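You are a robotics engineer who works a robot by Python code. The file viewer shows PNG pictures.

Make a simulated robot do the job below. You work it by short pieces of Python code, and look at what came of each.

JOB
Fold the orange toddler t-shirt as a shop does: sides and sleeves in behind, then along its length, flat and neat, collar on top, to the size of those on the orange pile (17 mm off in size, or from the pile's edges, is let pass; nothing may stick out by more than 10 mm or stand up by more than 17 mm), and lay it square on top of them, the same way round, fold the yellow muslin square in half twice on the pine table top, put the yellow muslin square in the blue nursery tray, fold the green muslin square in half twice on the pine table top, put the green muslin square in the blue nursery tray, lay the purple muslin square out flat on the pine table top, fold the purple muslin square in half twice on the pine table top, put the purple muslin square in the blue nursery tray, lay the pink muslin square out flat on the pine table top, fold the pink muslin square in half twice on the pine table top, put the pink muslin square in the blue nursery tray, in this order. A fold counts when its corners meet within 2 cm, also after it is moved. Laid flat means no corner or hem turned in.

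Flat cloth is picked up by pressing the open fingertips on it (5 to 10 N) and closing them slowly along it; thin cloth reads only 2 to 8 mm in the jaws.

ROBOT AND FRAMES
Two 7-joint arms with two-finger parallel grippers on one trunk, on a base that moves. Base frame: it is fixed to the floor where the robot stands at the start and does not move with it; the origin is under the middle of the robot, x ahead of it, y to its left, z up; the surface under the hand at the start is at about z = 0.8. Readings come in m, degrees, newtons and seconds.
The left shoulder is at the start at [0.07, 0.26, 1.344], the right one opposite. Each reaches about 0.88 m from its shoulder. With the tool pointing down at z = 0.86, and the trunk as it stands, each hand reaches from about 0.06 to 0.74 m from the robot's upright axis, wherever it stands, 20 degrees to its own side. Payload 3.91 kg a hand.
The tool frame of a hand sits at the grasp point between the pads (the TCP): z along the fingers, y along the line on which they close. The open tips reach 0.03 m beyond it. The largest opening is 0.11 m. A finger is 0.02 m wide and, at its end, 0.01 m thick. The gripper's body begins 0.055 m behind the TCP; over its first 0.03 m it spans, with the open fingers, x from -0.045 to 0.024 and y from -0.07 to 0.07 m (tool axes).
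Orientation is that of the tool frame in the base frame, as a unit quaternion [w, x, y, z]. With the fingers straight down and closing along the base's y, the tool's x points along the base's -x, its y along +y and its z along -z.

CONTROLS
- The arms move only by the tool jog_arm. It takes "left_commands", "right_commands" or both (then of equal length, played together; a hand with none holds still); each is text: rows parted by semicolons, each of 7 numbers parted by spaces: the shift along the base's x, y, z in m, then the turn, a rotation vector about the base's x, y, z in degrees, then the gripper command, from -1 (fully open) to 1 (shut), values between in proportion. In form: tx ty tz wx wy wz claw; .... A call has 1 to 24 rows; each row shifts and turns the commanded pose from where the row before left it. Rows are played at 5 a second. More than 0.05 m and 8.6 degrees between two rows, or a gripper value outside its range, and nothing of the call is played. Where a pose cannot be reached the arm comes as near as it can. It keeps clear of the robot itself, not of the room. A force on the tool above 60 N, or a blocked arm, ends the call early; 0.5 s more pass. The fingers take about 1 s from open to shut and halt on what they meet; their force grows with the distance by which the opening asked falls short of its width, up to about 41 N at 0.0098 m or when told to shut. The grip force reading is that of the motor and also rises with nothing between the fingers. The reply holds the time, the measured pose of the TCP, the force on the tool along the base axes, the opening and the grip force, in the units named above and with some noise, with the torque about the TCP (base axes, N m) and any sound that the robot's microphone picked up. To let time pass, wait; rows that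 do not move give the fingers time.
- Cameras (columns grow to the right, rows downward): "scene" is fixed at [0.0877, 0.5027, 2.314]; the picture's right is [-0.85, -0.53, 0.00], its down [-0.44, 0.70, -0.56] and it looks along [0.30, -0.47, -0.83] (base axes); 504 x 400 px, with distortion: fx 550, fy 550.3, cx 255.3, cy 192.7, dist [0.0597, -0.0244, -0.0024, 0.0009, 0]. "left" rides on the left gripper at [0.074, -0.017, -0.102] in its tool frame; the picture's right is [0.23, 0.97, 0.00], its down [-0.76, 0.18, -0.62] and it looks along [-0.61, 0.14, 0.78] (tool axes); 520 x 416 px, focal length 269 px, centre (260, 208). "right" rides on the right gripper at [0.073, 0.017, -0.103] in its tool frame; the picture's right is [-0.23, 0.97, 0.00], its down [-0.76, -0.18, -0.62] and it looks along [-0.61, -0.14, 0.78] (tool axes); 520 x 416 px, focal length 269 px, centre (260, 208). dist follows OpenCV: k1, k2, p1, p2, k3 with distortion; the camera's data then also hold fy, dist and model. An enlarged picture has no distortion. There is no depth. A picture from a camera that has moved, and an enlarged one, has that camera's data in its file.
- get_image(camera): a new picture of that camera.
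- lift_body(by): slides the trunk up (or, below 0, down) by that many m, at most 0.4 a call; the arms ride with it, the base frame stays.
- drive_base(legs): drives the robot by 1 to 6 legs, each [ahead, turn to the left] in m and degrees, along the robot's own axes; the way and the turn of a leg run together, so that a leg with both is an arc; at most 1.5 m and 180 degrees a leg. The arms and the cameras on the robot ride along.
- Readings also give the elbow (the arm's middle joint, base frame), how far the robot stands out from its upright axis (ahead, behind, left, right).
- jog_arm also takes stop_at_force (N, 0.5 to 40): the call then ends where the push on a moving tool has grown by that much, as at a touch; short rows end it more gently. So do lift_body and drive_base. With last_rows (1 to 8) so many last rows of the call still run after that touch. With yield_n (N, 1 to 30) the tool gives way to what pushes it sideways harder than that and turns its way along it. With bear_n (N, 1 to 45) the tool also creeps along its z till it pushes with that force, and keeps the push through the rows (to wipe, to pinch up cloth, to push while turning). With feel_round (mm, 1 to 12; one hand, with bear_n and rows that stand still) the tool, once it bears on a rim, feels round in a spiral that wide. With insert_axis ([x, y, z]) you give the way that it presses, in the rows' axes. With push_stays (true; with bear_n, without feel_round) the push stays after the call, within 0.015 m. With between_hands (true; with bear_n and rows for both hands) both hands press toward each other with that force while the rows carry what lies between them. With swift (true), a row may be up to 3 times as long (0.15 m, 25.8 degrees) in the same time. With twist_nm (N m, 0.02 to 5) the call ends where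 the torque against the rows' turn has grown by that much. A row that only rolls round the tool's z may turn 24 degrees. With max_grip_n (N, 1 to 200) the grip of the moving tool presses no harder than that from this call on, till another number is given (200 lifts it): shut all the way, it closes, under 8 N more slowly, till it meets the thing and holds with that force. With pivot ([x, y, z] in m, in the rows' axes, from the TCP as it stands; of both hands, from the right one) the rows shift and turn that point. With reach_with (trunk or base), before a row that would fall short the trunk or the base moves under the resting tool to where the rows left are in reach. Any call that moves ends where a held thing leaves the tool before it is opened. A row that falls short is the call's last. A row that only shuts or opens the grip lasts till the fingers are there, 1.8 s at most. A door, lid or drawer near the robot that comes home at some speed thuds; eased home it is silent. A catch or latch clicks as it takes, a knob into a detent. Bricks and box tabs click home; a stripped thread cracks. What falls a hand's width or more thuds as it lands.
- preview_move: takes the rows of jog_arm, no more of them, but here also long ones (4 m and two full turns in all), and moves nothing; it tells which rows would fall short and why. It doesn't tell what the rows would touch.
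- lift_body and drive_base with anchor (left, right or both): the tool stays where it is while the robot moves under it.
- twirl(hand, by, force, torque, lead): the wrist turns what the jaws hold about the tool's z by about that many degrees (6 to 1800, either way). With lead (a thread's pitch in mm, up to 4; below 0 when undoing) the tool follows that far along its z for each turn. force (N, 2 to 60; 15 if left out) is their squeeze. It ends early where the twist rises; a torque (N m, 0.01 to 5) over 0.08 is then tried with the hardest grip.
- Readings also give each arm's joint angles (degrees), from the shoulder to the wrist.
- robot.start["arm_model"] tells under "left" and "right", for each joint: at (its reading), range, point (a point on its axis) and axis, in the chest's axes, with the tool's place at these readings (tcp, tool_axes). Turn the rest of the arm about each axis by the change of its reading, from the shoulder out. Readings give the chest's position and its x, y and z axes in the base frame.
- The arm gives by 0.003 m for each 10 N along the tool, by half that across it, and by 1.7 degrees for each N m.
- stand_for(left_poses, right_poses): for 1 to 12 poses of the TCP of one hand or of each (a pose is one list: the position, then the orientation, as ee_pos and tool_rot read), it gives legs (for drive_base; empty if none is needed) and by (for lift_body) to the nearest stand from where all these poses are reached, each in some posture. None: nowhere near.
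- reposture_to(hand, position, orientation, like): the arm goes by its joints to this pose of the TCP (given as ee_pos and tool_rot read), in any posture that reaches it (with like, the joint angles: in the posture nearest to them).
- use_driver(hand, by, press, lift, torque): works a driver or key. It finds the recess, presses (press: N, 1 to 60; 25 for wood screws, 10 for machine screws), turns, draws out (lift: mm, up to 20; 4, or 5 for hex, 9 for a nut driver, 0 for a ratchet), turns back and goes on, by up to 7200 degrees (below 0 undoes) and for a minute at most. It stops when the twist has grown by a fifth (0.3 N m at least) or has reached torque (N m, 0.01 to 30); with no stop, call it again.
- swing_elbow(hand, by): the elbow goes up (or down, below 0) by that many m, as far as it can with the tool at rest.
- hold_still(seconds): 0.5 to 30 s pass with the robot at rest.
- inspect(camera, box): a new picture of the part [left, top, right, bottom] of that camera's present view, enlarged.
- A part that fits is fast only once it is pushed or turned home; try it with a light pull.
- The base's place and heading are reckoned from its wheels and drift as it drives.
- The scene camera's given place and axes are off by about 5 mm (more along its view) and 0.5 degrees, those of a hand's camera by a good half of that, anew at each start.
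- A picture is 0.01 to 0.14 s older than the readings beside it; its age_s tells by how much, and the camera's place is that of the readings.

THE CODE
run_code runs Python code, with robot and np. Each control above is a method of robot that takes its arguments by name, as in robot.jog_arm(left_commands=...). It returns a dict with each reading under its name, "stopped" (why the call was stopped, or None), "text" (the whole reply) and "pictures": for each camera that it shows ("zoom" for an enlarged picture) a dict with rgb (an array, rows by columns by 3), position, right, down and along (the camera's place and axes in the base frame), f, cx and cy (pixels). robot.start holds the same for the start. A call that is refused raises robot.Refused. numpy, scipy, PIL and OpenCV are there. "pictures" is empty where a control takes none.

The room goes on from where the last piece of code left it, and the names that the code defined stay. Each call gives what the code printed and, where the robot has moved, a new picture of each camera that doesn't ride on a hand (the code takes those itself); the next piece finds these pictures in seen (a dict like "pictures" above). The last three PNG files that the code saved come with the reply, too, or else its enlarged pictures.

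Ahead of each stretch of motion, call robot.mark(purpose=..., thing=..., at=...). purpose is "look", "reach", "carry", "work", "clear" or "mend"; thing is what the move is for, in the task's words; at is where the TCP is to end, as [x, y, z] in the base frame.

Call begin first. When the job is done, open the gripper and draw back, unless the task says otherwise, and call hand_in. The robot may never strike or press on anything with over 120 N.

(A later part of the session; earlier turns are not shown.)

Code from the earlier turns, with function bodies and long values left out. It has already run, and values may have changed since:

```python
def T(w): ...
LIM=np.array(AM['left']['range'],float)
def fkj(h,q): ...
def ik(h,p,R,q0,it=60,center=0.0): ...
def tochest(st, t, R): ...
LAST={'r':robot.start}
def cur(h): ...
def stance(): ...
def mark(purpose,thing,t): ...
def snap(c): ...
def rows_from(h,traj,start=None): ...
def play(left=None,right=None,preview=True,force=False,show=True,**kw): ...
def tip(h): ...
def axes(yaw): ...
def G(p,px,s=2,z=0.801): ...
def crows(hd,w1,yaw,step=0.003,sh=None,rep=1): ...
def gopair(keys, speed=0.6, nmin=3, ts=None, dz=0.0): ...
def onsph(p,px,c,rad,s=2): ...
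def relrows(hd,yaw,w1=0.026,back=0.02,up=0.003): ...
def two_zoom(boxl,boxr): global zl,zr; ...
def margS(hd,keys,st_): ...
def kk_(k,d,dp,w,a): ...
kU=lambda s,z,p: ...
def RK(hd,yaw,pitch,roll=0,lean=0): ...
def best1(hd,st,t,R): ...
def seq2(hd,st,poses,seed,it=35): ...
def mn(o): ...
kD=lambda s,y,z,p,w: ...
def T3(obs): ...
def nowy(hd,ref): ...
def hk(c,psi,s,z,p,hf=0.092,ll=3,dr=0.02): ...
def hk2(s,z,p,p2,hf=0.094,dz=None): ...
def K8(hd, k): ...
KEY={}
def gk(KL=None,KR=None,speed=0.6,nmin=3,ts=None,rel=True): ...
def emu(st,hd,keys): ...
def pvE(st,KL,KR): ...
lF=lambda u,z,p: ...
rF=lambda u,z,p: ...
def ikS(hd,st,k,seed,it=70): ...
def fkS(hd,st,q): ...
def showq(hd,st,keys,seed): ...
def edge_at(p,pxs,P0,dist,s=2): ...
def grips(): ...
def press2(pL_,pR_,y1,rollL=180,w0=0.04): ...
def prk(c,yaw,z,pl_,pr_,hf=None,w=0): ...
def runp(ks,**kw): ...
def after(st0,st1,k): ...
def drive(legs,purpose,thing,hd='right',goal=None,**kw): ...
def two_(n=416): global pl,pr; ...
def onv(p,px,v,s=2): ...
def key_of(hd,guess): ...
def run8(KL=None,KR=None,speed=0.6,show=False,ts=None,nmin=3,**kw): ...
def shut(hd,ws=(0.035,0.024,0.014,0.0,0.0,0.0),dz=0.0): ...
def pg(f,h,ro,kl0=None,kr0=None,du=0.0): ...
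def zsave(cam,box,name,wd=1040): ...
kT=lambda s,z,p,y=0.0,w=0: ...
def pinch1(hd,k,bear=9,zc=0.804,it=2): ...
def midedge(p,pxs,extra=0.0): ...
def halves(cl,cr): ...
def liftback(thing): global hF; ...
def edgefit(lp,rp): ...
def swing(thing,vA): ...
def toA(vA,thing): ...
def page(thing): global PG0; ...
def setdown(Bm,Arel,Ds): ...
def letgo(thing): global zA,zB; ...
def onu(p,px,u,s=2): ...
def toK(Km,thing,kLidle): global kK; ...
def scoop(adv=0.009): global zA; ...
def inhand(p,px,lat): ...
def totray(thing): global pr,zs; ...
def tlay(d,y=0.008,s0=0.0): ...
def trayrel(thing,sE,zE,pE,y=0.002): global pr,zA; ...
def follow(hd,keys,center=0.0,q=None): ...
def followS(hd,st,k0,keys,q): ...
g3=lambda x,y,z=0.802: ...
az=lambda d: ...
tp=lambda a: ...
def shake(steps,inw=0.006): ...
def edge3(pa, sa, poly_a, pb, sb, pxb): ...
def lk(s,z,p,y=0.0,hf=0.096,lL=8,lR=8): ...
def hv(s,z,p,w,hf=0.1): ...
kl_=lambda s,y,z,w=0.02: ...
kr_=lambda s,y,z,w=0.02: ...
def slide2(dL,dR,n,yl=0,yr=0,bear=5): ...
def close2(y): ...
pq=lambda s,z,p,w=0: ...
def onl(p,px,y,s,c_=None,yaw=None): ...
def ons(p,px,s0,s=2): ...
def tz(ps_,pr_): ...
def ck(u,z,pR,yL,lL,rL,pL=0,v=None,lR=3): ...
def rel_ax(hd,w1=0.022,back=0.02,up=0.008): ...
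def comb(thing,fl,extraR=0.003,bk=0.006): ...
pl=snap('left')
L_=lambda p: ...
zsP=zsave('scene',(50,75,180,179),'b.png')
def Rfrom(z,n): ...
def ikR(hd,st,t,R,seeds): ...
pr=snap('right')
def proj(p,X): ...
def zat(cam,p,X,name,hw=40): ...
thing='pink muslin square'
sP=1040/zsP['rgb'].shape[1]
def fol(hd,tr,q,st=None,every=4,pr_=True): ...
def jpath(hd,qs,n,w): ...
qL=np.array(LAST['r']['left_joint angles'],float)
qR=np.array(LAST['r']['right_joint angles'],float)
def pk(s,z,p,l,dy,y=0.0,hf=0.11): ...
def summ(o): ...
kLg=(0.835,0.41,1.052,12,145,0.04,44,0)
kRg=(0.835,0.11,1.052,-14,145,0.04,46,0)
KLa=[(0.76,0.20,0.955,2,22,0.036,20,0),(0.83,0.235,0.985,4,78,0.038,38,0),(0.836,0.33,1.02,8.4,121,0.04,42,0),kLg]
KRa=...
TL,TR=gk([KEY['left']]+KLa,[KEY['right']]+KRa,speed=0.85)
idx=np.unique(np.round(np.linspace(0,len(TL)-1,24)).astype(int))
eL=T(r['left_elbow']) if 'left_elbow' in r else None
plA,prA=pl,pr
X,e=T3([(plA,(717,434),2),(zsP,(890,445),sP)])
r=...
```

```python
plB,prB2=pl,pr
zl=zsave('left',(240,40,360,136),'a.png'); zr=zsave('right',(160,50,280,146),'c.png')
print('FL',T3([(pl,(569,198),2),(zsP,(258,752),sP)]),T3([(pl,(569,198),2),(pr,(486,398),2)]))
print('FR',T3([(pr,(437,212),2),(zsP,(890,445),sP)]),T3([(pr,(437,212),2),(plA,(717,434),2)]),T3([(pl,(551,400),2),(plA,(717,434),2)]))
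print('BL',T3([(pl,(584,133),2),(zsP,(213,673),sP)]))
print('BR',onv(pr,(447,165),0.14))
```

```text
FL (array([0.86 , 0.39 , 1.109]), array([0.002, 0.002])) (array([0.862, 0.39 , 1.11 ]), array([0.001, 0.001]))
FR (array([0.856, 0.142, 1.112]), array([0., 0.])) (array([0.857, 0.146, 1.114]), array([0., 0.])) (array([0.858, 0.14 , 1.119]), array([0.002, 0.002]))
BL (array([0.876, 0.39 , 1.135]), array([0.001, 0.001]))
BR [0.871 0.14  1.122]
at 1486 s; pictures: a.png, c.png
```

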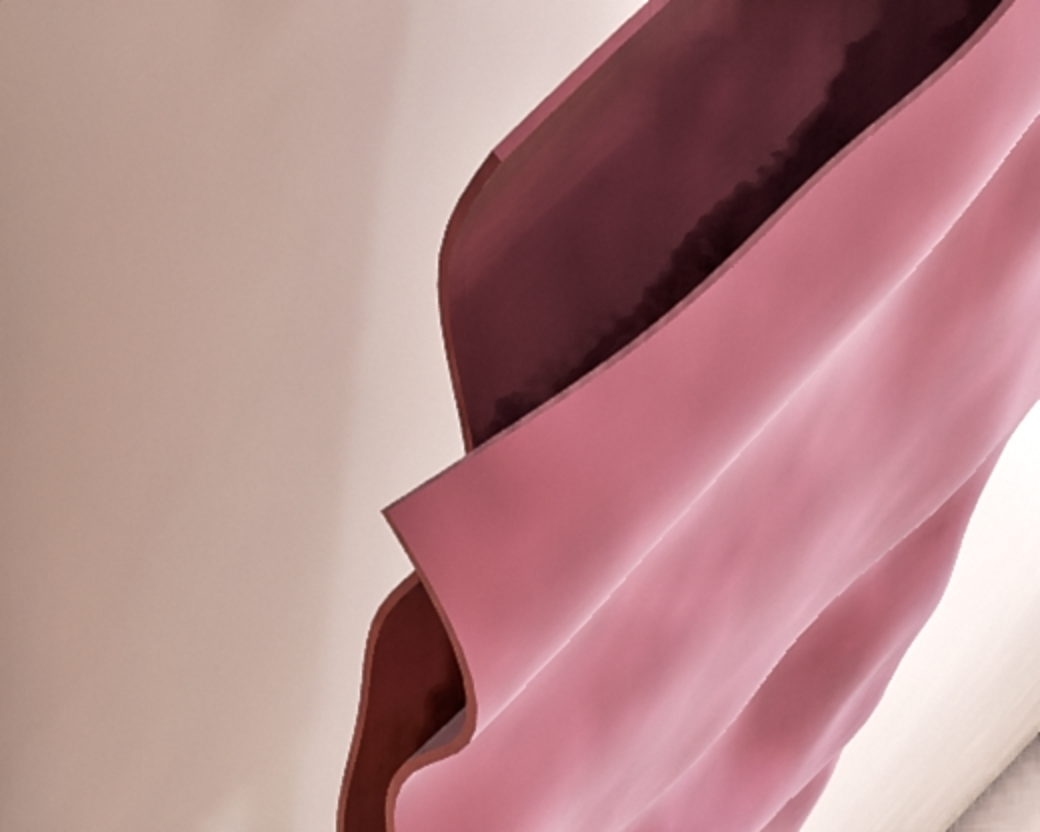

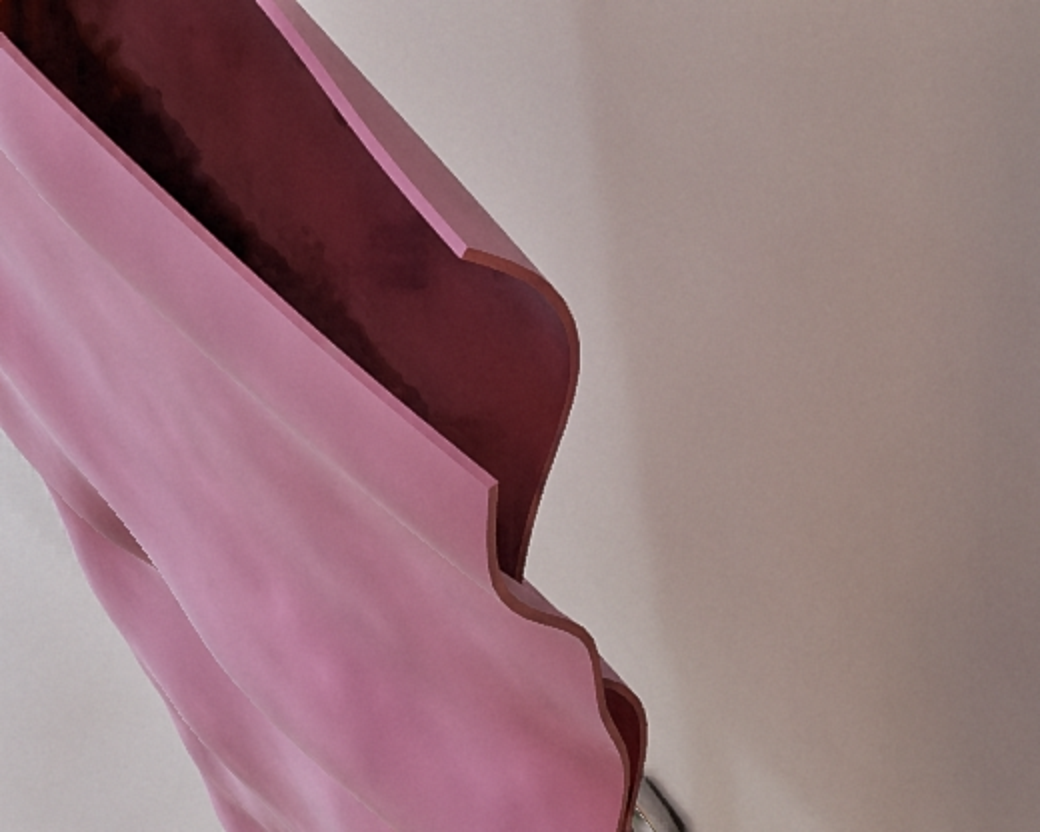

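```python
print('BL',T3([(zl,(498,157),2),(zsP,(213,673),sP)]),'FL',T3([(zl,(385,511),2),(zsP,(258,752),sP)]))
print('hemL',[G(zl,x,2,1.109).round(3) for x in ((385,511),(470,720),(395,790))],'hemR',[G(zr,x,2,1.113).round(3) for x in ((493,485),(497,590),(590,640))])
FL=np.array([0.861,0.390,1.109]); FR=np.array([0.856,0.144,1.113])
def gpose(hd,C,k,dep=0.017,c=0.010,lat=0.0):
    R=K8(hd,k)[1]; n=R[:,1]*np.sign(R[0,1]); return C+dep*R[:,2]-c*n-lat*R[:,0]
tL=gpose('left',FL,kLg); tR=gpose('right',FR,kRg,0.016,lat=0.002); print(tL,tR)
kL1=(*(tL+[-0.003,0.02,-0.022]),*kLg[3:5],0.036,*kLg[6:]); kR1=(*(tR+[-0.003,-0.02,-0.022]),*kRg[3:5],0.036,*kRg[6:])
mark('reach',thing,K8('left',(*tL,*kLg[3:]))[0])
run8([kL1],[kR1],speed=0.45,show=True)
pl,pr=snap('left'),snap('right'); zl2=zsave('left',(200,60,340,172),'a.png'); zr2=zsave('right',(180,60,320,172),'c.png')
```

```text
BL (array([0.875, 0.392, 1.139]), array([0.002, 0.002])) FL (array([0.86 , 0.39 , 1.109]), array([0.002, 0.002]))
hemL [array([0.86 , 0.392, 1.109]), array([0.848, 0.376, 1.109]), array([0.854, 0.358, 1.109])] hemR [array([0.855, 0.143, 1.113]), array([0.853, 0.156, 1.113]), array([0.862, 0.174, 1.113])]
[0.862 0.378 1.125] [0.857 0.157 1.127]
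t=1488.0 stance [ 0.192 -0.038  5.663  1.267]
  l p [0.843 0.416 1.086] z [ 0.54 -0.6   0.59] x [0.24 0.78 0.57] w 0.0352 g 0.1 F [ 1.7  0.  -0.9] q [ 49  27 -47  25  56  79 -24] elb [0.5  0.4  1.05]
  r p [0.837 0.119 1.088] z [0.57 0.6  0.56] x [ 0.23 -0.77  0.59] w 0.0372 g 0.0 F [-0.3  0.4 -0.3] q [  56   -1 -102   56   65    1  -71] elb [ 0.59 -0.22  1.05]
at 1488 s; pictures: scene, a.png, c.png
```

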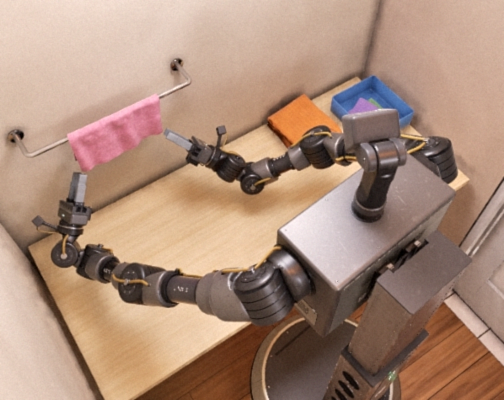

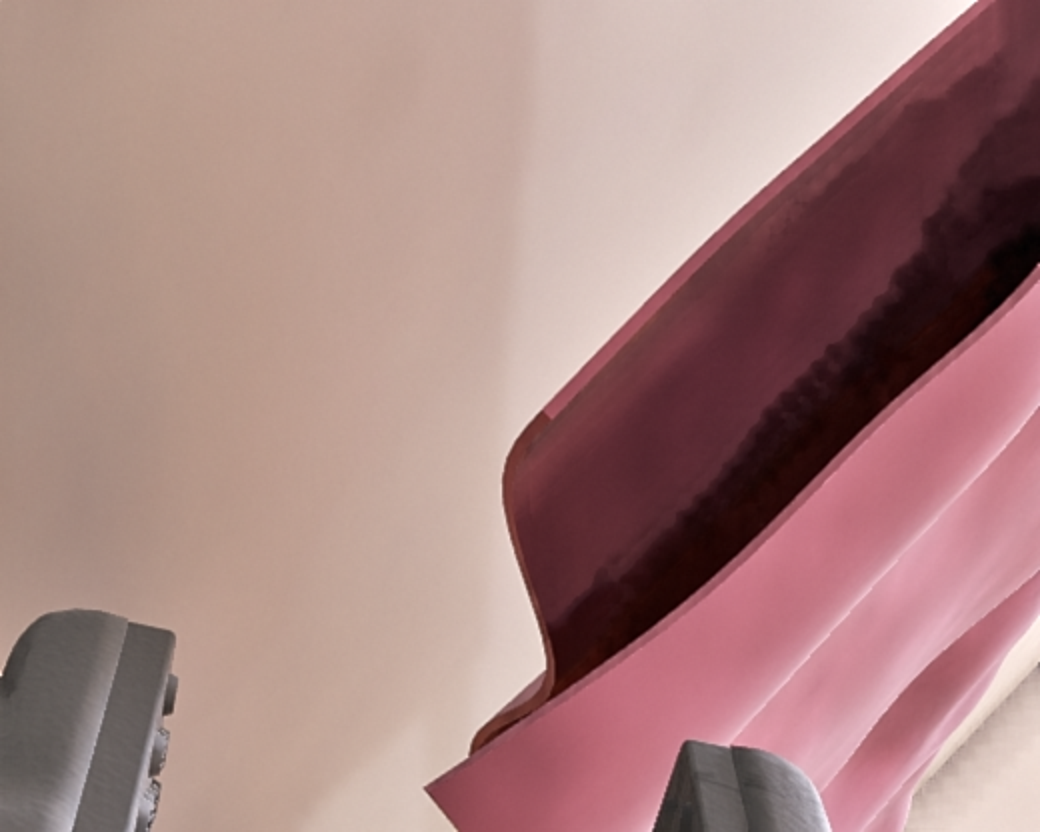

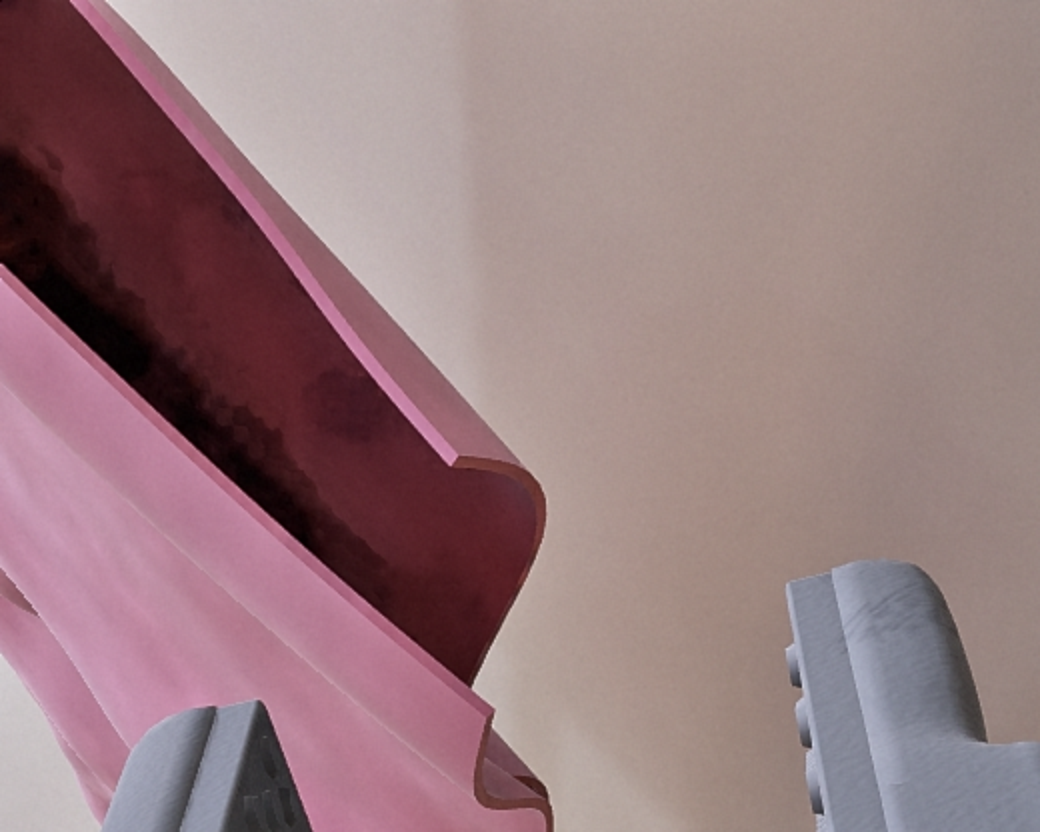

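```python
FL,e1=T3([(zl,(385,511),2),(zl2,(427,790),2)]); BL,e2=T3([(zl,(498,157),2),(zl2,(548,415),2)])
FR,e3=T3([(zr,(493,485),2),(zr2,(490,712),2)]); BR,e4=T3([(zr,(465,253),2),(zr2,(455,461),2)])
print(FL,BL,FR,BR,e1,e2,e3,e4)
tL=gpose('left',FL,kLg); tR=gpose('right',FR,kRg,0.017,lat=0.001); print(tL,tR)
for hd,t,k,B in (('left',tL,kLg,BL),('right',tR,kRg,BR)):
    R=K8(hd,k)[1]; print(hd,'back corner: lateral, closing, beyond tips',((B-t)@R).round(4))
```

```text
[0.86  0.393 1.109] [0.874 0.395 1.138] [0.858 0.149 1.117] [0.87  0.146 1.134] [0. 0.] [0. 0.] [0. 0.] [0. 0.]
[0.861 0.381 1.124] [0.859 0.162 1.131]
left back corner: lateral, closing, beyond tips [ 0.022 -0.005  0.008]
right back corner: lateral, closing, beyond tips [ 0.016  0.011 -0.002]
at 1488 s; pictures: none, as the robot has not moved
```

```python
FR=np.array([0.8572,0.147,1.115]); FL=np.array([0.860,0.392,1.109])
tL=gpose('left',FL,kLg); tR=gpose('right',FR,kRg,0.017,lat=0.001); print(tL,tR)
run8([(*tL,*kLg[3:5],0.034,*kLg[6:])],[(*tR,*kRg[3:5],0.034,*kRg[6:])],speed=0.35,show=True)
pl,pr=snap('left'),snap('right'); zl3=zsave('left',(190,100,330,212),'a.png'); zr3=zsave('right',(180,100,320,212),'c.png'); zs=zsave('scene',(50,75,180,179),'b.png')
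```

```text
[0.861 0.38  1.125] [0.859 0.16  1.13 ]
t=1489.1 stance [ 0.192 -0.038  5.663  1.267]
  l p [0.845 0.398 1.106] z [ 0.55 -0.59  0.59] x [0.24 0.79 0.57] w 0.0352 g 0.0 F [ 1.8  0.1 -1. ] q [ 50  28 -60  28  68  66 -15] elb [0.5  0.41 1.06]
  r p [0.842 0.141 1.112] z [0.56 0.6  0.57] x [ 0.23 -0.78  0.59] w 0.0342 g 0.0 F [-0.1  0.2 -0.6] q [  58   -4 -100   54   63    0  -71] elb [ 0.6  -0.21  1.06]
at 1489 s; pictures: scene, a.png, c.png, b.png
```

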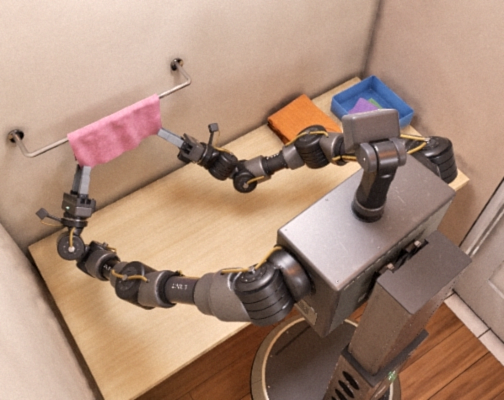

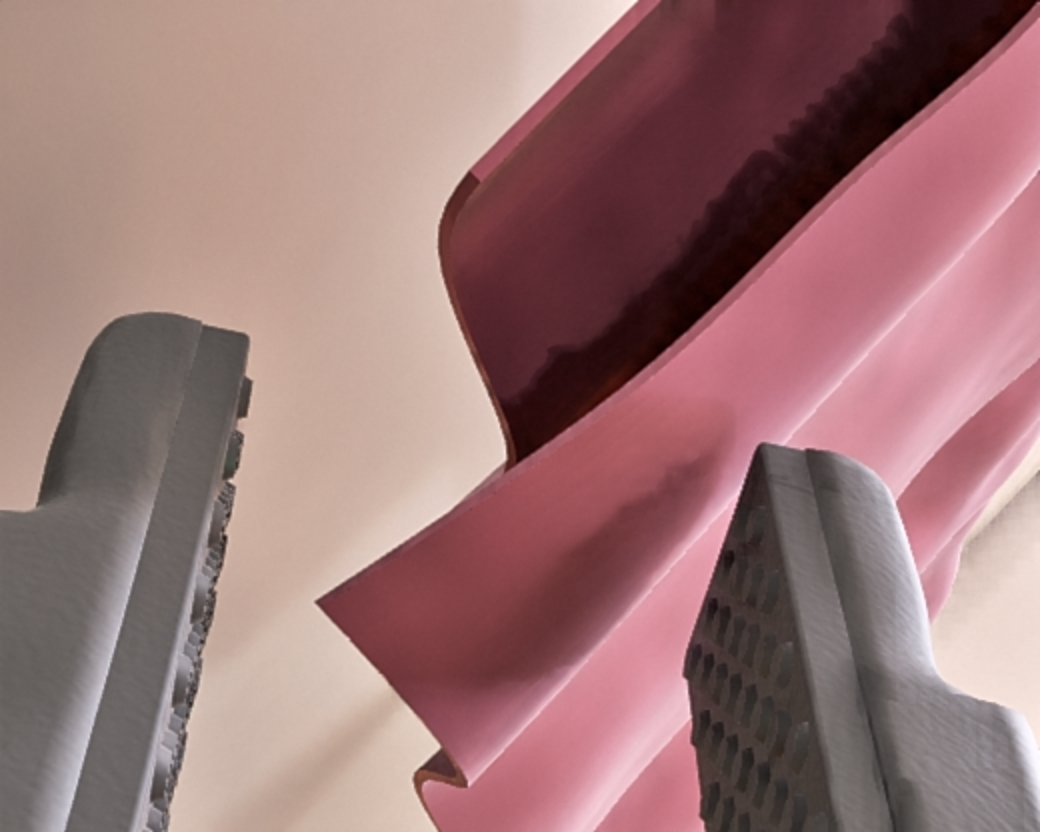

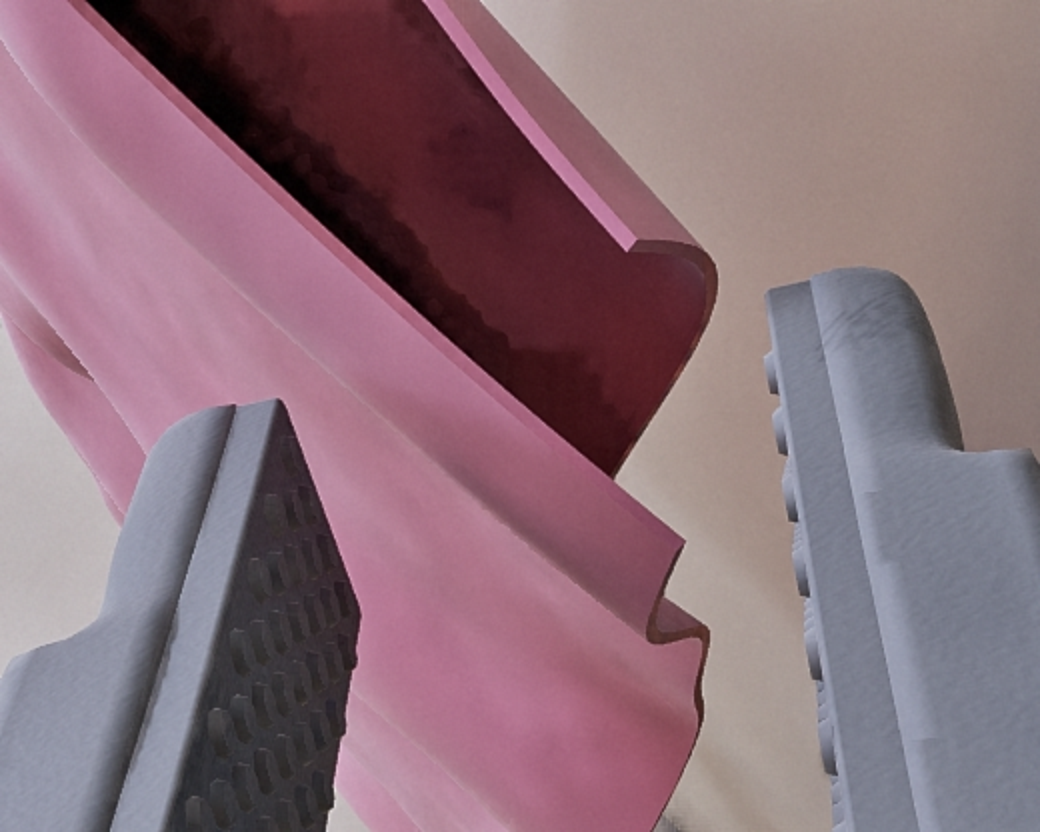

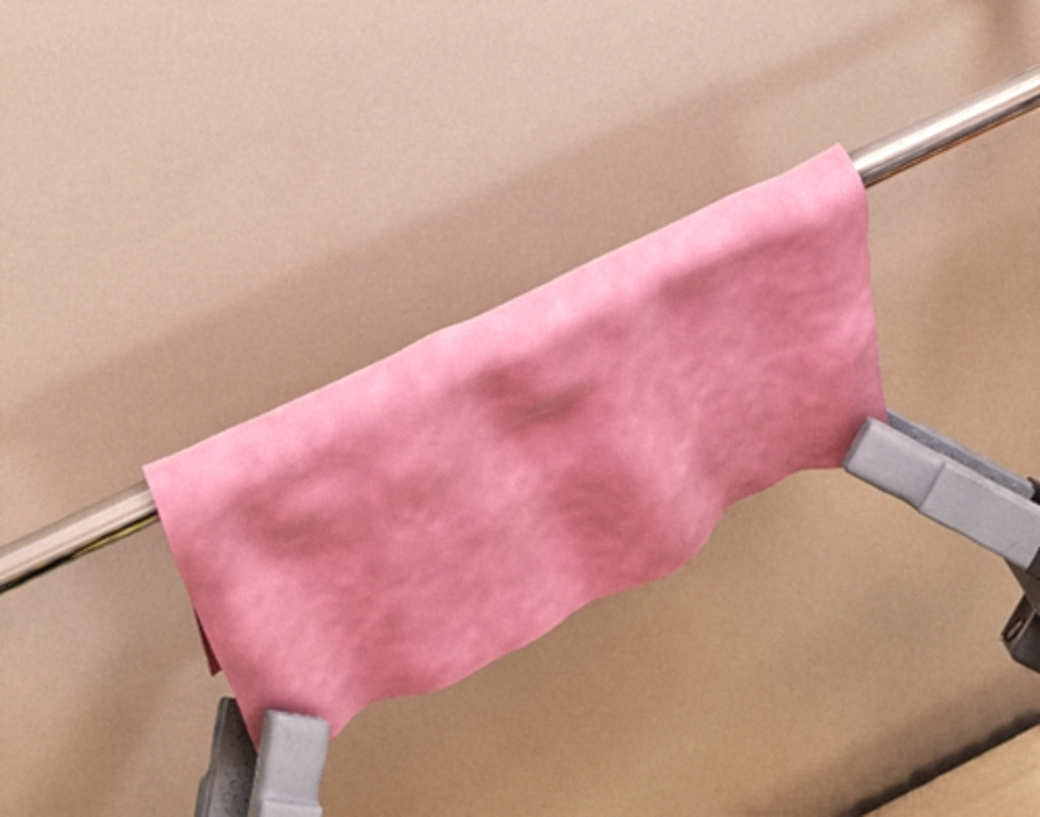

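```python
ok=True
for hd,z_,pts,zz in (('right',zr3,((632,245),(700,250),(712,310),(660,400),(612,475)),1.134),('left',zl3,((478,175),(440,250),(480,370),(510,460)),1.138)):
    R=cur(hd)[1]; t=tip(hd)
    for x in pts:
        l=(G(z_,x,2,zz)-t)@R; print(hd,l.round(4))
        if abs(l[0])<0.011 and l[2]<0.002: ok=False
print('FR',T3([(zr,(493,485),2),(zr3,(683,542),2),(zr2,(490,712),2)]),'FL',T3([(zl,(385,511),2),(zl3,(317,602),2),(zl2,(427,790),2)]))
print(((T3([(zr,(493,485),2),(zr3,(683,542),2),(zr2,(490,712),2)])[0]-tip('right'))@cur('right')[1]).round(4),((T3([(zl,(385,511),2),(zl3,(317,602),2),(zl2,(427,790),2)])[0]-tip('left'))@cur('left')[1]).round(4))
if ok:
    mark('reach',thing,cur('left')[0])
    ws=(0.024,0.014,0,0,0); tr={h:[K8(h,(*KEY[h][:5],w,*KEY[h][6:])) for w in ws] for h in ('left','right')}
    play(tr['left'],tr['right'],show=False)
    for h in tr: KEY[h]=(*KEY[h][:5],0,*KEY[h][6:])
    print(grips()); two_(300)
```

```text
right [0.015 0.009 0.002]
right [0.01  0.013 0.012]
right [0.001 0.013 0.021]
right [-0.008  0.007  0.023]
right [-0.014  0.001  0.025]
left [ 0.023 -0.004  0.005]
left [ 0.013 -0.005  0.017]
left [0.001 0.001 0.023]
left [-0.01   0.006  0.028]
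FR (array([0.858, 0.148, 1.116]), array([0.   , 0.001, 0.   ])) FL (array([0.86 , 0.393, 1.109]), array([0.   , 0.   , 0.001]))
[ 0.001  0.009 -0.015] [ 0.001 -0.009 -0.018]
{'left': (0.0017, 41.0), 'right': (0.0019, 41.3)}
at 1495 s; pictures: scene, a.png, c.png
```

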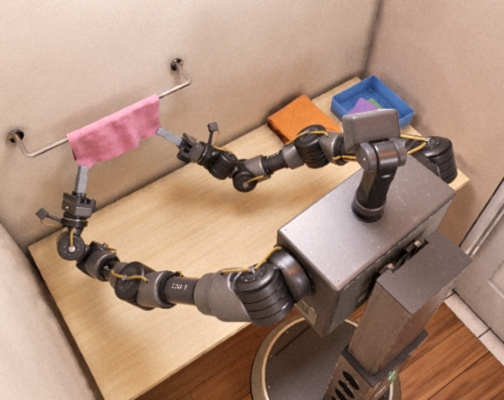

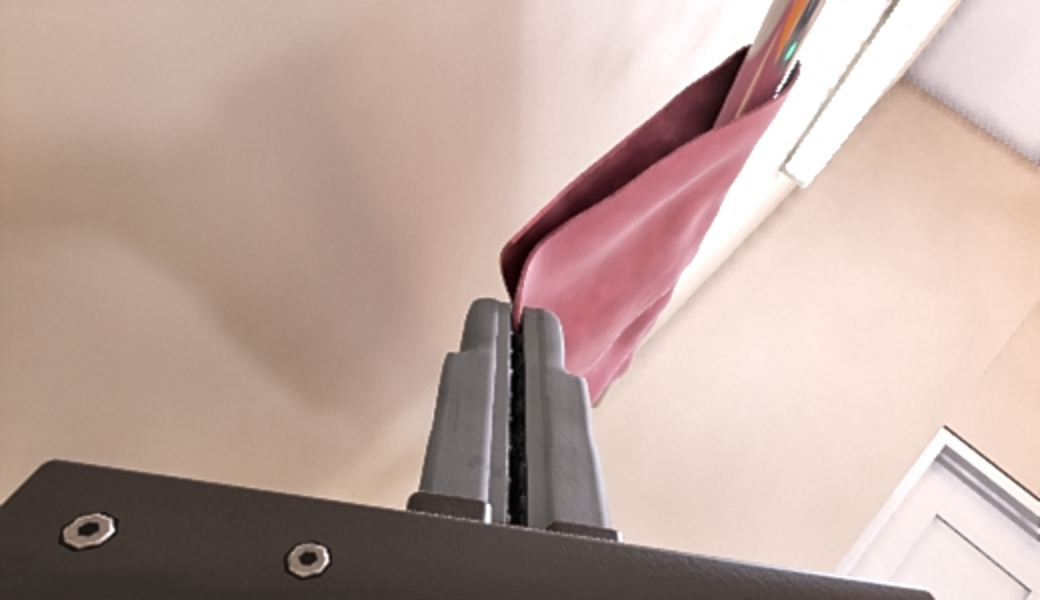

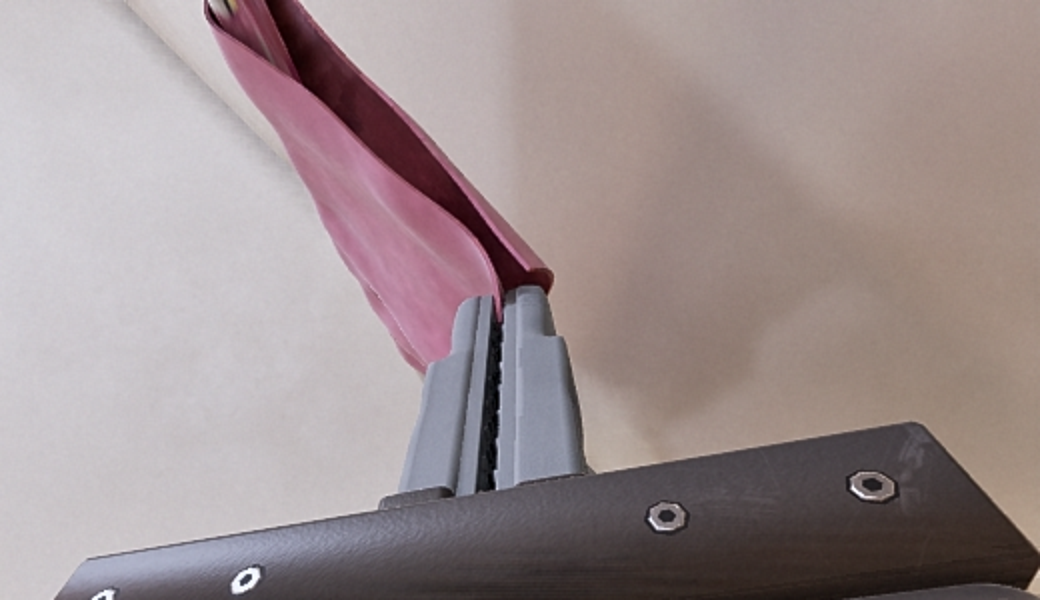

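```python
qL=np.array(LAST['r']['left_joint angles'],float); qR=np.array(LAST['r']['right_joint angles'],float)
def ck2(u,v,z,yaw,p,lL,lR,dyL=0,dyR=0,hf=0.111):
    b=axes(yaw)[1]; c=np.array([u,v,z]); return (*(c+b*hf),yaw+dyL,p,0,lL,0),(*(c-b*hf),yaw+dyR,p,0,lR,0)
hfP=0.112
pull=[ck2(0.82,0.243,1.125,0,120,42,45,4,-8,0.110),ck2(0.77,0.185,1.125,2,92,39,45,-4,-4,0.111),ck2(0.715,0.115,1.115,5,64,37,44,-5,0,0.111),ck2(0.725,0.06,1.095,7,44,40,43,-2,0,0.1115),pk(0.175,1.068,35,42,0,hf=hfP)]
TL,TR=gk([KEY['left']]+[k[0] for k in pull],[KEY['right']]+[k[1] for k in pull],speed=0.7); print(len(TL))
oL=fol('left',TL,qL,every=3); print(summ(oL)); print(summ(fol('right',TR,qR,pr_=False)))
```

```text
28
0 tip [0.86 0.38 1.13] [ 51.  30. -68.  30.  73.  59. -10.] elb [0.49 0.42 1.06] w [0.73 0.51 1.  ] cam [0.8  0.52 1.09] e0.000
3 tip [0.84 0.37 1.13] [  59.   42. -102.   48.   79.   32.   -7.] elb [0.47 0.48 1.11] w [0.71 0.5  1.01] cam [0.79 0.51 1.09] e0.000
6 tip [0.82 0.36 1.13] [  69.   53. -115.   73.   69.   23.  -13.] elb [0.44 0.53 1.17] w [0.67 0.49 1.04] cam [0.77 0.5  1.1 ] e0.000
9 tip [0.8  0.33 1.12] [  81.   61. -124.   93.   53.   17.  -14.] elb [0.4  0.57 1.22] w [0.64 0.47 1.08] cam [0.74 0.47 1.11] e0.000
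12 tip [0.76 0.29 1.12] [  93.   68. -128.  111.   33.    7.  -11.] elb [0.37 0.58 1.26] w [0.6  0.44 1.12] cam [0.71 0.43 1.12] e0.000
15 tip [0.72 0.25 1.12] [ 104.   71. -130.  127.   12.  -10.    1.] elb [0.35 0.59 1.28] w [0.55 0.39 1.17] cam [0.66 0.39 1.14] e0.000
18 tip [0.71 0.21 1.11] [ 113.   63. -129.  131.   -5.  -18.   26.] elb [0.39 0.57 1.33] w [0.56 0.34 1.21] cam [0.65 0.34 1.14] e0.000
21 tip [0.71 0.17 1.09] [ 115.   52. -129.  129.  -12.  -16.   46.] elb [0.44 0.54 1.35] w [0.59 0.3  1.22] cam [0.66 0.31 1.13] e0.000
24 tip [0.74 0.15 1.08] [ 113.   45. -128.  121.  -12.  -12.   54.] elb [0.48 0.51 1.36] w [0.63 0.28 1.21] cam [0.69 0.28 1.12] e0.000
27 tip [0.77 0.14 1.07] [ 110.   41. -127.  114.  -12.   -8.   56.] elb [0.5  0.49 1.35] w [0.66 0.27 1.2 ] cam [0.72 0.27 1.11] e0.000
27 tip [0.77 0.14 1.07] [ 110.   41. -127.  114.  -12.   -8.   56.] elb [0.5  0.49 1.35] w [0.66 0.27 1.2 ] cam [0.72 0.27 1.11] e0.000
elb v 0.421..0.590 zmin 1.06 | wrist v max 0.509 zmin 1.00 | e 0.000 | margin 4 | end [ 110.   41. -127.  114.  -12.   -8.   56.]
elb v -0.511..-0.211 zmin 1.07 | wrist v max 0.027 zmin 1.01 | e 0.000 | margin 13 | end [  97.   45. -105.  109.  -27.   -2.   47.]
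at 1495 s; pictures: none, as the robot has not moved
```

```python
def swiv(hd,q,dz,st=None):
    st=st or stance(); q=np.array(q,float); p,R,pts=fkS(hd,st,q); z0=pts[3][2]; pc,Rr,Rc,c=tochest(st,p,R); out=[]
    for i in range(400):
        _,_,pts,J=fkj(hd,q); nvec=np.linalg.svd(J)[2][-1]
        z=(Rc@pts[3]+c)[2]; z2=(Rc@fkj(hd,q+nvec*0.5)[2][3]+c)[2]
        if (z-z0)*np.sign(dz)>=abs(dz) or abs(z2-z)<2e-5: break
        q2,e,_=ik(hd,pc,Rr,np.clip(q+nvec*0.7*np.sign((z2-z)*dz),LIM[:,0],LIM[:,1]),it=8)
        if e>1e-3: break
        q=q2
    return q
for i0,dz in ((0,-0.01),(0,-0.02),(0,-0.03),(4,-0.05),(6,-0.08),(6,-0.11),(8,-0.12),(8,-0.16)):
    q=oL[i0][0] if i0 else qL; q2=swiv('left',q,dz); print(i0,dz,q2.round(0),fkS('left',stance(),q2)[2][3].round(3),summ(fol('left',TL[i0+1 if i0 else 0:],q2,pr_=False)))
```

```text
0 -0.01 [ 51.  29. -61.  29.  69.  65. -14.] [0.495 0.413 1.06 ] elb v 0.421..0.590 zmin 1.06 | wrist v max 0.509 zmin 1.00 | e 0.000 | margin 4 | end [ 110.   41. -127.  114.  -12.   -8.   56.]
0 -0.02 [ 51.  29. -61.  29.  69.  65. -14.] [0.495 0.413 1.06 ] elb v 0.421..0.590 zmin 1.06 | wrist v max 0.509 zmin 1.00 | e 0.000 | margin 4 | end [ 110.   41. -127.  114.  -12.   -8.   56.]
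0 -0.03 [ 51.  29. -61.  29.  69.  65. -14.] [0.495 0.413 1.06 ] elb v 0.421..0.590 zmin 1.06 | wrist v max 0.509 zmin 1.00 | e 0.000 | margin 4 | end [ 110.   41. -127.  114.  -12.   -8.   56.]
4 -0.05 [ 42.  48. -58.  70.  34.  46. -38.] [0.403 0.511 1.078] elb v 0.503..0.591 zmin 1.09 | wrist v max 0.497 zmin 1.03 | e 0.000 | margin 12 | end [ 75.  45. -70. 113. -49. -12.  45.]
6 -0.08 [ 38.  53. -52.  81.  22.  38. -39.] [0.373 0.531 1.085] elb v 0.498..0.589 zmin 1.10 | wrist v max 0.487 zmin 1.05 | e 0.000 | margin 12 | end [ 71.  44. -63. 112. -54. -13.  44.]
6 -0.11 [ 31.  49. -34.  82.   3.  40. -50.] [0.365 0.515 1.055] elb v 0.483..0.577 zmin 1.06 | wrist v max 0.487 zmin 1.05 | e 0.000 | margin 13 | end [ 63.  41. -50. 112. -63. -16.  42.]
8 -0.12 [ 30.  55. -39.  92.   5.  30. -40.] [0.344 0.541 1.081] elb v 0.488..0.582 zmin 1.09 | wrist v max 0.472 zmin 1.08 | e 0.000 | margin 13 | end [ 65.  42. -54. 112. -61. -15.  42.]
8 -0.16 [ 24.  48. -19.  92. -14.  30. -49.] [0.341 0.514 1.041] elb v 0.470..0.561 zmin 1.05 | wrist v max 0.472 zmin 1.08 | e 0.000 | margin 13 | end [ 59.  38. -43. 111. -69. -17.  40.]
at 1495 s; pictures: none, as the robot has not moved
```

```python
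def trypull(pull,sp=0.7,show=False):
    TL,TR=gk([KEY['left']]+[k[0] for k in pull],[KEY['right']]+[k[1] for k in pull],speed=sp)
    oL=fol('left',TL,qL,every=3,pr_=show); print(len(TL),summ(oL)); print('   ',summ(fol('right',TR,qR,pr_=False))); return TL,TR
F_=pk(0.175,1.068,35,42,0,hf=hfP)
for lL,dy in ((38,0),(32,0),(32,8)):
    pull=[ck2(0.84,0.215,1.12,0,120,lL+3,45,4+dy,-8,0.110),ck2(0.80,0.135,1.105,0,88,lL,45,dy,-4,0.111),ck2(0.745,0.055,1.09,3,58,lL,44,dy,0,0.111),ck2(0.745,0.02,1.08,7,42,lL+4,43,0,0,0.1115),F_]
    TL,TR=trypull(pull)
```

```text
26 elb v 0.419..0.558 zmin 1.06 | wrist v max 0.506 zmin 1.00 | e 0.000 | margin 4 | end [ 111.   41. -129.  114.  -10.   -8.   56.]
    elb v -0.535..-0.214 zmin 1.07 | wrist v max 0.024 zmin 1.01 | e 0.000 | margin 15 | end [  95.   45. -101.  109.  -29.   -3.   46.]
26 elb v 0.419..0.558 zmin 1.06 | wrist v max 0.504 zmin 1.00 | e 0.000 | margin 3 | end [ 110.   42. -126.  114.  -12.   -8.   56.]
    elb v -0.535..-0.214 zmin 1.07 | wrist v max 0.024 zmin 1.01 | e 0.000 | margin 15 | end [  95.   45. -101.  109.  -29.   -3.   46.]
26 elb v 0.420..0.551 zmin 1.06 | wrist v max 0.503 zmin 1.00 | e 0.000 | margin 2 | end [ 111.   41. -129.  114.  -10.   -8.   56.]
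    elb v -0.535..-0.214 zmin 1.07 | wrist v max 0.024 zmin 1.01 | e 0.000 | margin 15 | end [  95.   45. -101.  109.  -29.   -3.   46.]
at 1495 s; pictures: none, as the robot has not moved
```

```python
pull=[ck2(0.843,0.212,1.12,0,121,35,45,12,-8,0.110),ck2(0.806,0.13,1.105,0,89,32,45,8,-4,0.111),ck2(0.752,0.048,1.09,3,58,32,44,7,0,0.111),ck2(0.745,0.012,1.08,7,42,36,43,0,0,0.1115),F_]
TL,TR=trypull(pull,sp=0.62)
mark('carry',thing,K8('left',F_[0])[0])
r=play(TL[:8],TR[:8],show=True); q=np.array(r['left_joint angles'],float); o=fol('left',TL[8:],q,pr_=False); print(summ(o),grips())
two_(300); zs=zsave('scene',(50,60,220,196),'b.png')
```

```text
29 elb v 0.419..0.547 zmin 1.06 | wrist v max 0.503 zmin 1.00 | e 0.000 | margin 2 | end [ 110.   41. -127.  114.  -12.   -8.   56.]
    elb v -0.541..-0.213 zmin 1.07 | wrist v max 0.024 zmin 1.01 | e 0.000 | margin 16 | end [  95.   45. -101.  109.  -29.   -3.   46.]
t=1497.6 stance [ 0.193 -0.038  5.663  1.268]
  l p [0.818 0.332 1.107] z [ 0.81 -0.42  0.41] x [0.32 0.9  0.29] w 0.0017 g 41.3 F [ 1.7  0.1 -0.5] q [  60   52 -100   88   58    7  -33] elb [0.43 0.53 1.14]
  r p [0.821 0.08  1.109] z [0.7  0.62 0.35] x [ 0.51 -0.78  0.35] w 0.0017 g 40.9 F [-0.   0.5 -0.4] q [ 60  13 -99  88  56 -19 -64] elb [ 0.61 -0.31  1.08]
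elb v 0.501..0.553 zmin 1.14 | wrist v max 0.396 zmin 1.04 | e 0.000 | margin 12 | end [  99.   46. -108.  114.  -25.   -9.   52.] {'left': (0.0017, 41.3), 'right': (0.0017, 40.9)}
at 1498 s; pictures: scene, a.png, c.png, b.png
```

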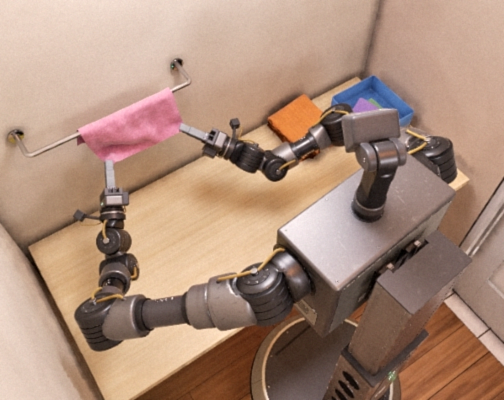

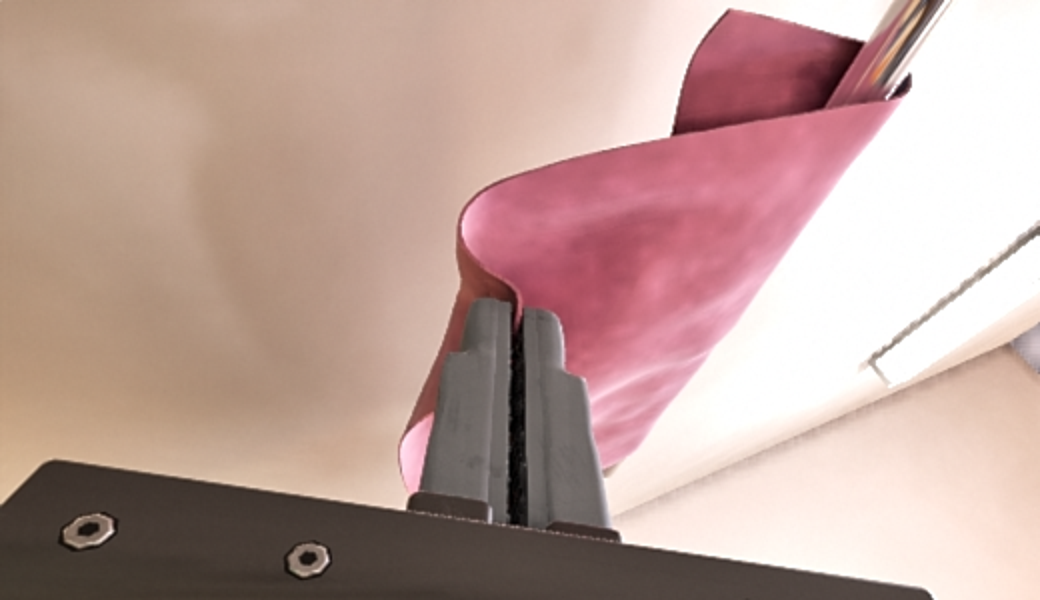

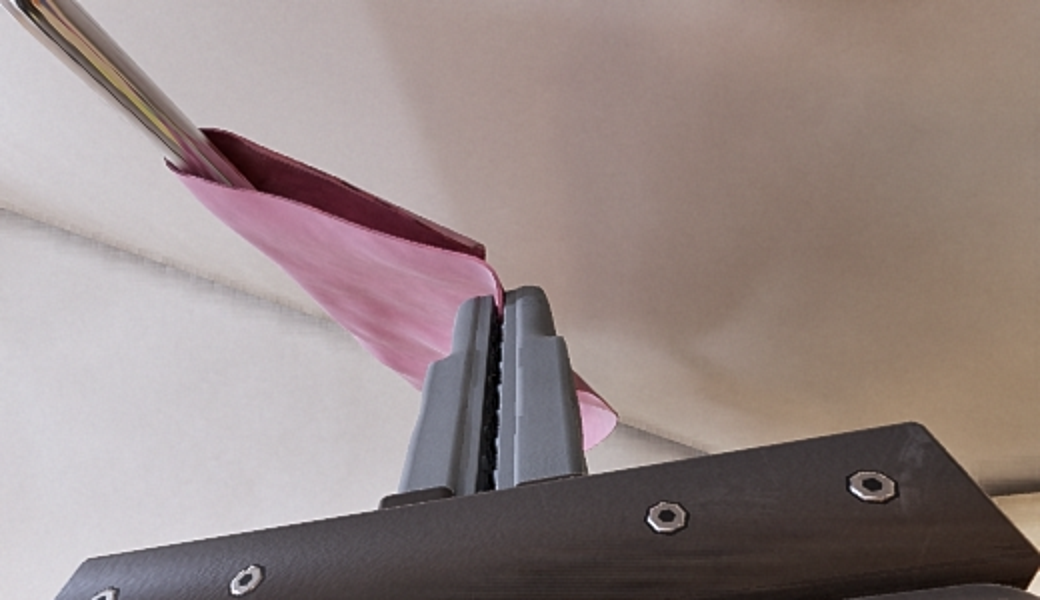

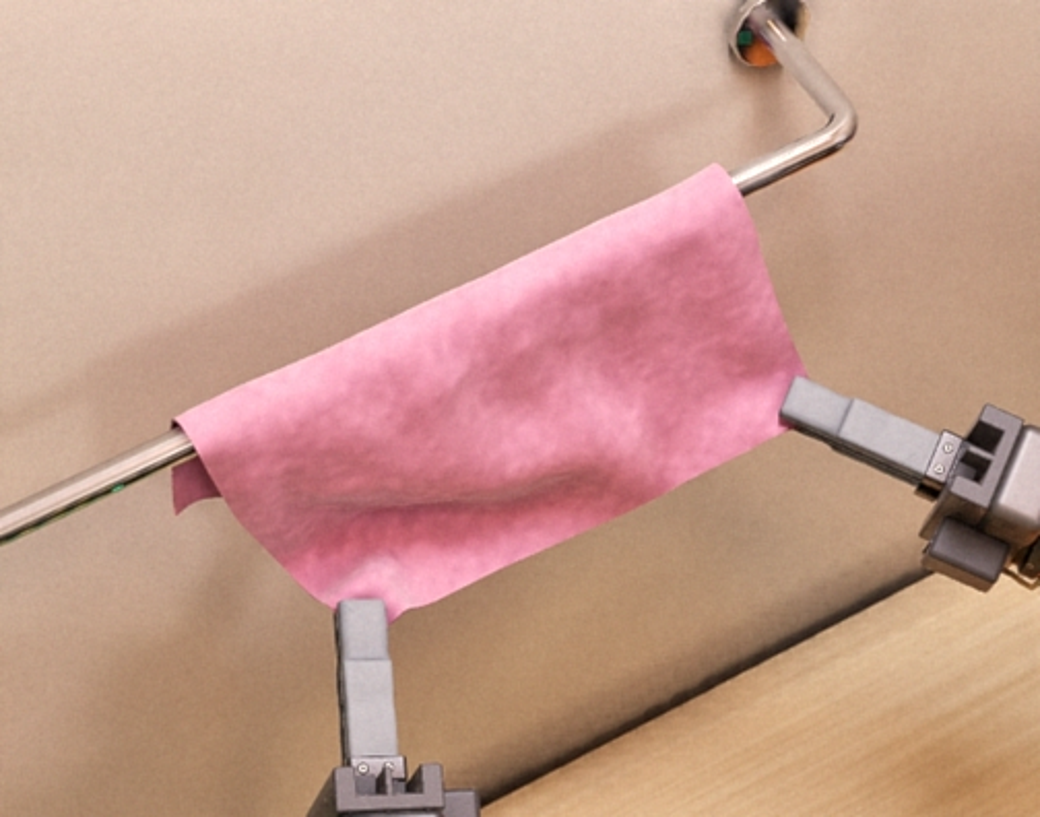

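```python
KEY['left']=key_of('left',(0,0,0,12,120,0,35,0)); KEY['right']=key_of('right',(0,0,0,-8,120,0,45,0)); print(np.round(KEY['left'],3),np.round(KEY['right'],3))
qL=np.array(LAST['r']['left_joint angles'],float); qR=np.array(LAST['r']['right_joint angles'],float)
s0=stance(); db=0.09; h_=axes(s0[2])[0]; s1=(s0[0]-db*h_[0],s0[1]-db*h_[1],s0[2],s0[3])
k0={h:(*(np.array(KEY[h][:3])-db*h_),*KEY[h][3:]) for h in KEY}
pull=[ck2(0.725,0.175,1.115,0,88,38,45,5,-4,0.111),ck2(0.705,0.115,1.10,3,55,39,44,2,0,0.111),ck2(0.73,0.06,1.085,7,40,41,43,0,0,0.1115),F_]
TL,TR=gk([k0['left']]+[k[0] for k in pull],[k0['right']]+[k[1] for k in pull],speed=0.7,rel=False)
oL=fol('left',TL,qL,st=s1,every=3); print(len(TL),summ(oL)); oR=fol('right',TR,qR,st=s1,pr_=False); print(summ(oR))
lay=[F_]+[pk(*a,hf=hfP) for a in ((0.15,1.036,35,45,0),(0.09,1.005,37,44,2),(0.035,0.968,40,42,5),(-0.025,0.915,44,36,12),(-0.075,0.862,47,24,24),(-0.105,0.826,46,10,38),(-0.113,0.815,45,4,42))]
A,B=gk([k[0] for k in lay],[k[1] for k in lay],speed=0.7,rel=False); print(summ(fol('left',A,oL[-1][0],st=s1,pr_=False))); print(summ(fol('right',B,oR[-1][0],st=s1,pr_=False)))
```

```text
[  0.842   0.319   1.12   11.608 120.055   0.     35.      0.345] [  0.842   0.099   1.12   -7.766 119.967   0.     45.      0.118]
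0 tip [0.75 0.31 1.12] [  61.   53. -101.   89.   56.    7.  -32.] elb [0.34 0.52 1.14] w [0.57 0.4  1.03] cam [0.67 0.43 1.09] e0.000
3 tip [0.74 0.31 1.12] [  66.   58. -102.   96.   46.    4.  -27.] elb [0.32 0.54 1.17] w [0.56 0.41 1.06] cam [0.66 0.43 1.1 ] e0.000
6 tip [0.73 0.29 1.12] [  73.   63. -104.  104.   31.    0.  -17.] elb [0.3  0.56 1.2 ] w [0.55 0.41 1.1 ] cam [0.66 0.43 1.11] e0.000
9 tip [0.72 0.27 1.11] [  82.   66. -104.  111.   11.   -6.   -3.] elb [0.29 0.57 1.24] w [0.54 0.4  1.15] cam [0.65 0.41 1.12] e0.000
12 tip [0.7  0.24 1.1 ] [  91.   63. -104.  115.   -9.   -9.   17.] elb [0.31 0.56 1.27] w [0.54 0.37 1.19] cam [0.64 0.38 1.13] e0.000
15 tip [0.71 0.19 1.09] [  97.   54. -104.  111.  -24.   -6.   37.] elb [0.36 0.53 1.29] w [0.57 0.32 1.21] cam [0.65 0.33 1.13] e0.000
18 tip [0.73 0.15 1.08] [  97.   45. -103.  103.  -27.   -2.   45.] elb [0.41 0.49 1.29] w [0.61 0.29 1.21] cam [0.68 0.29 1.12] e0.000
21 tip [0.76 0.14 1.07] [  95.   39. -103.   94.  -27.    2.   46.] elb [0.43 0.47 1.29] w [0.65 0.27 1.2 ] cam [0.72 0.28 1.11] e0.000
22 tip [0.77 0.14 1.07] [  95.   38. -103.   92.  -27.    3.   46.] elb [0.44 0.46 1.29] w [0.66 0.27 1.2 ] cam [0.72 0.27 1.11] e0.000
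23 elb v 0.460..0.568 zmin 1.14 | wrist v max 0.412 zmin 1.03 | e 0.000 | margin 28 | end [  95.   38. -103.   92.  -27.    3.   46.]
elb v -0.481..-0.323 zmin 1.08 | wrist v max -0.047 zmin 1.05 | e 0.000 | margin 28 | end [ 85.  37. -85.  85. -41.   6.  34.]
elb v 0.465..0.512 zmin 1.08 | wrist v max 0.274 zmin 0.97 | e 0.000 | margin 18 | end [  54.   44. -115.  126.   14.  -50.  -26.]
elb v -0.560..-0.472 zmin 1.08 | wrist v max -0.250 zmin 0.97 | e 0.000 | margin 20 | end [ 45.  50. -97. 124.  -4. -41. -26.]
at 1498 s; pictures: none, as the robot has not moved
```

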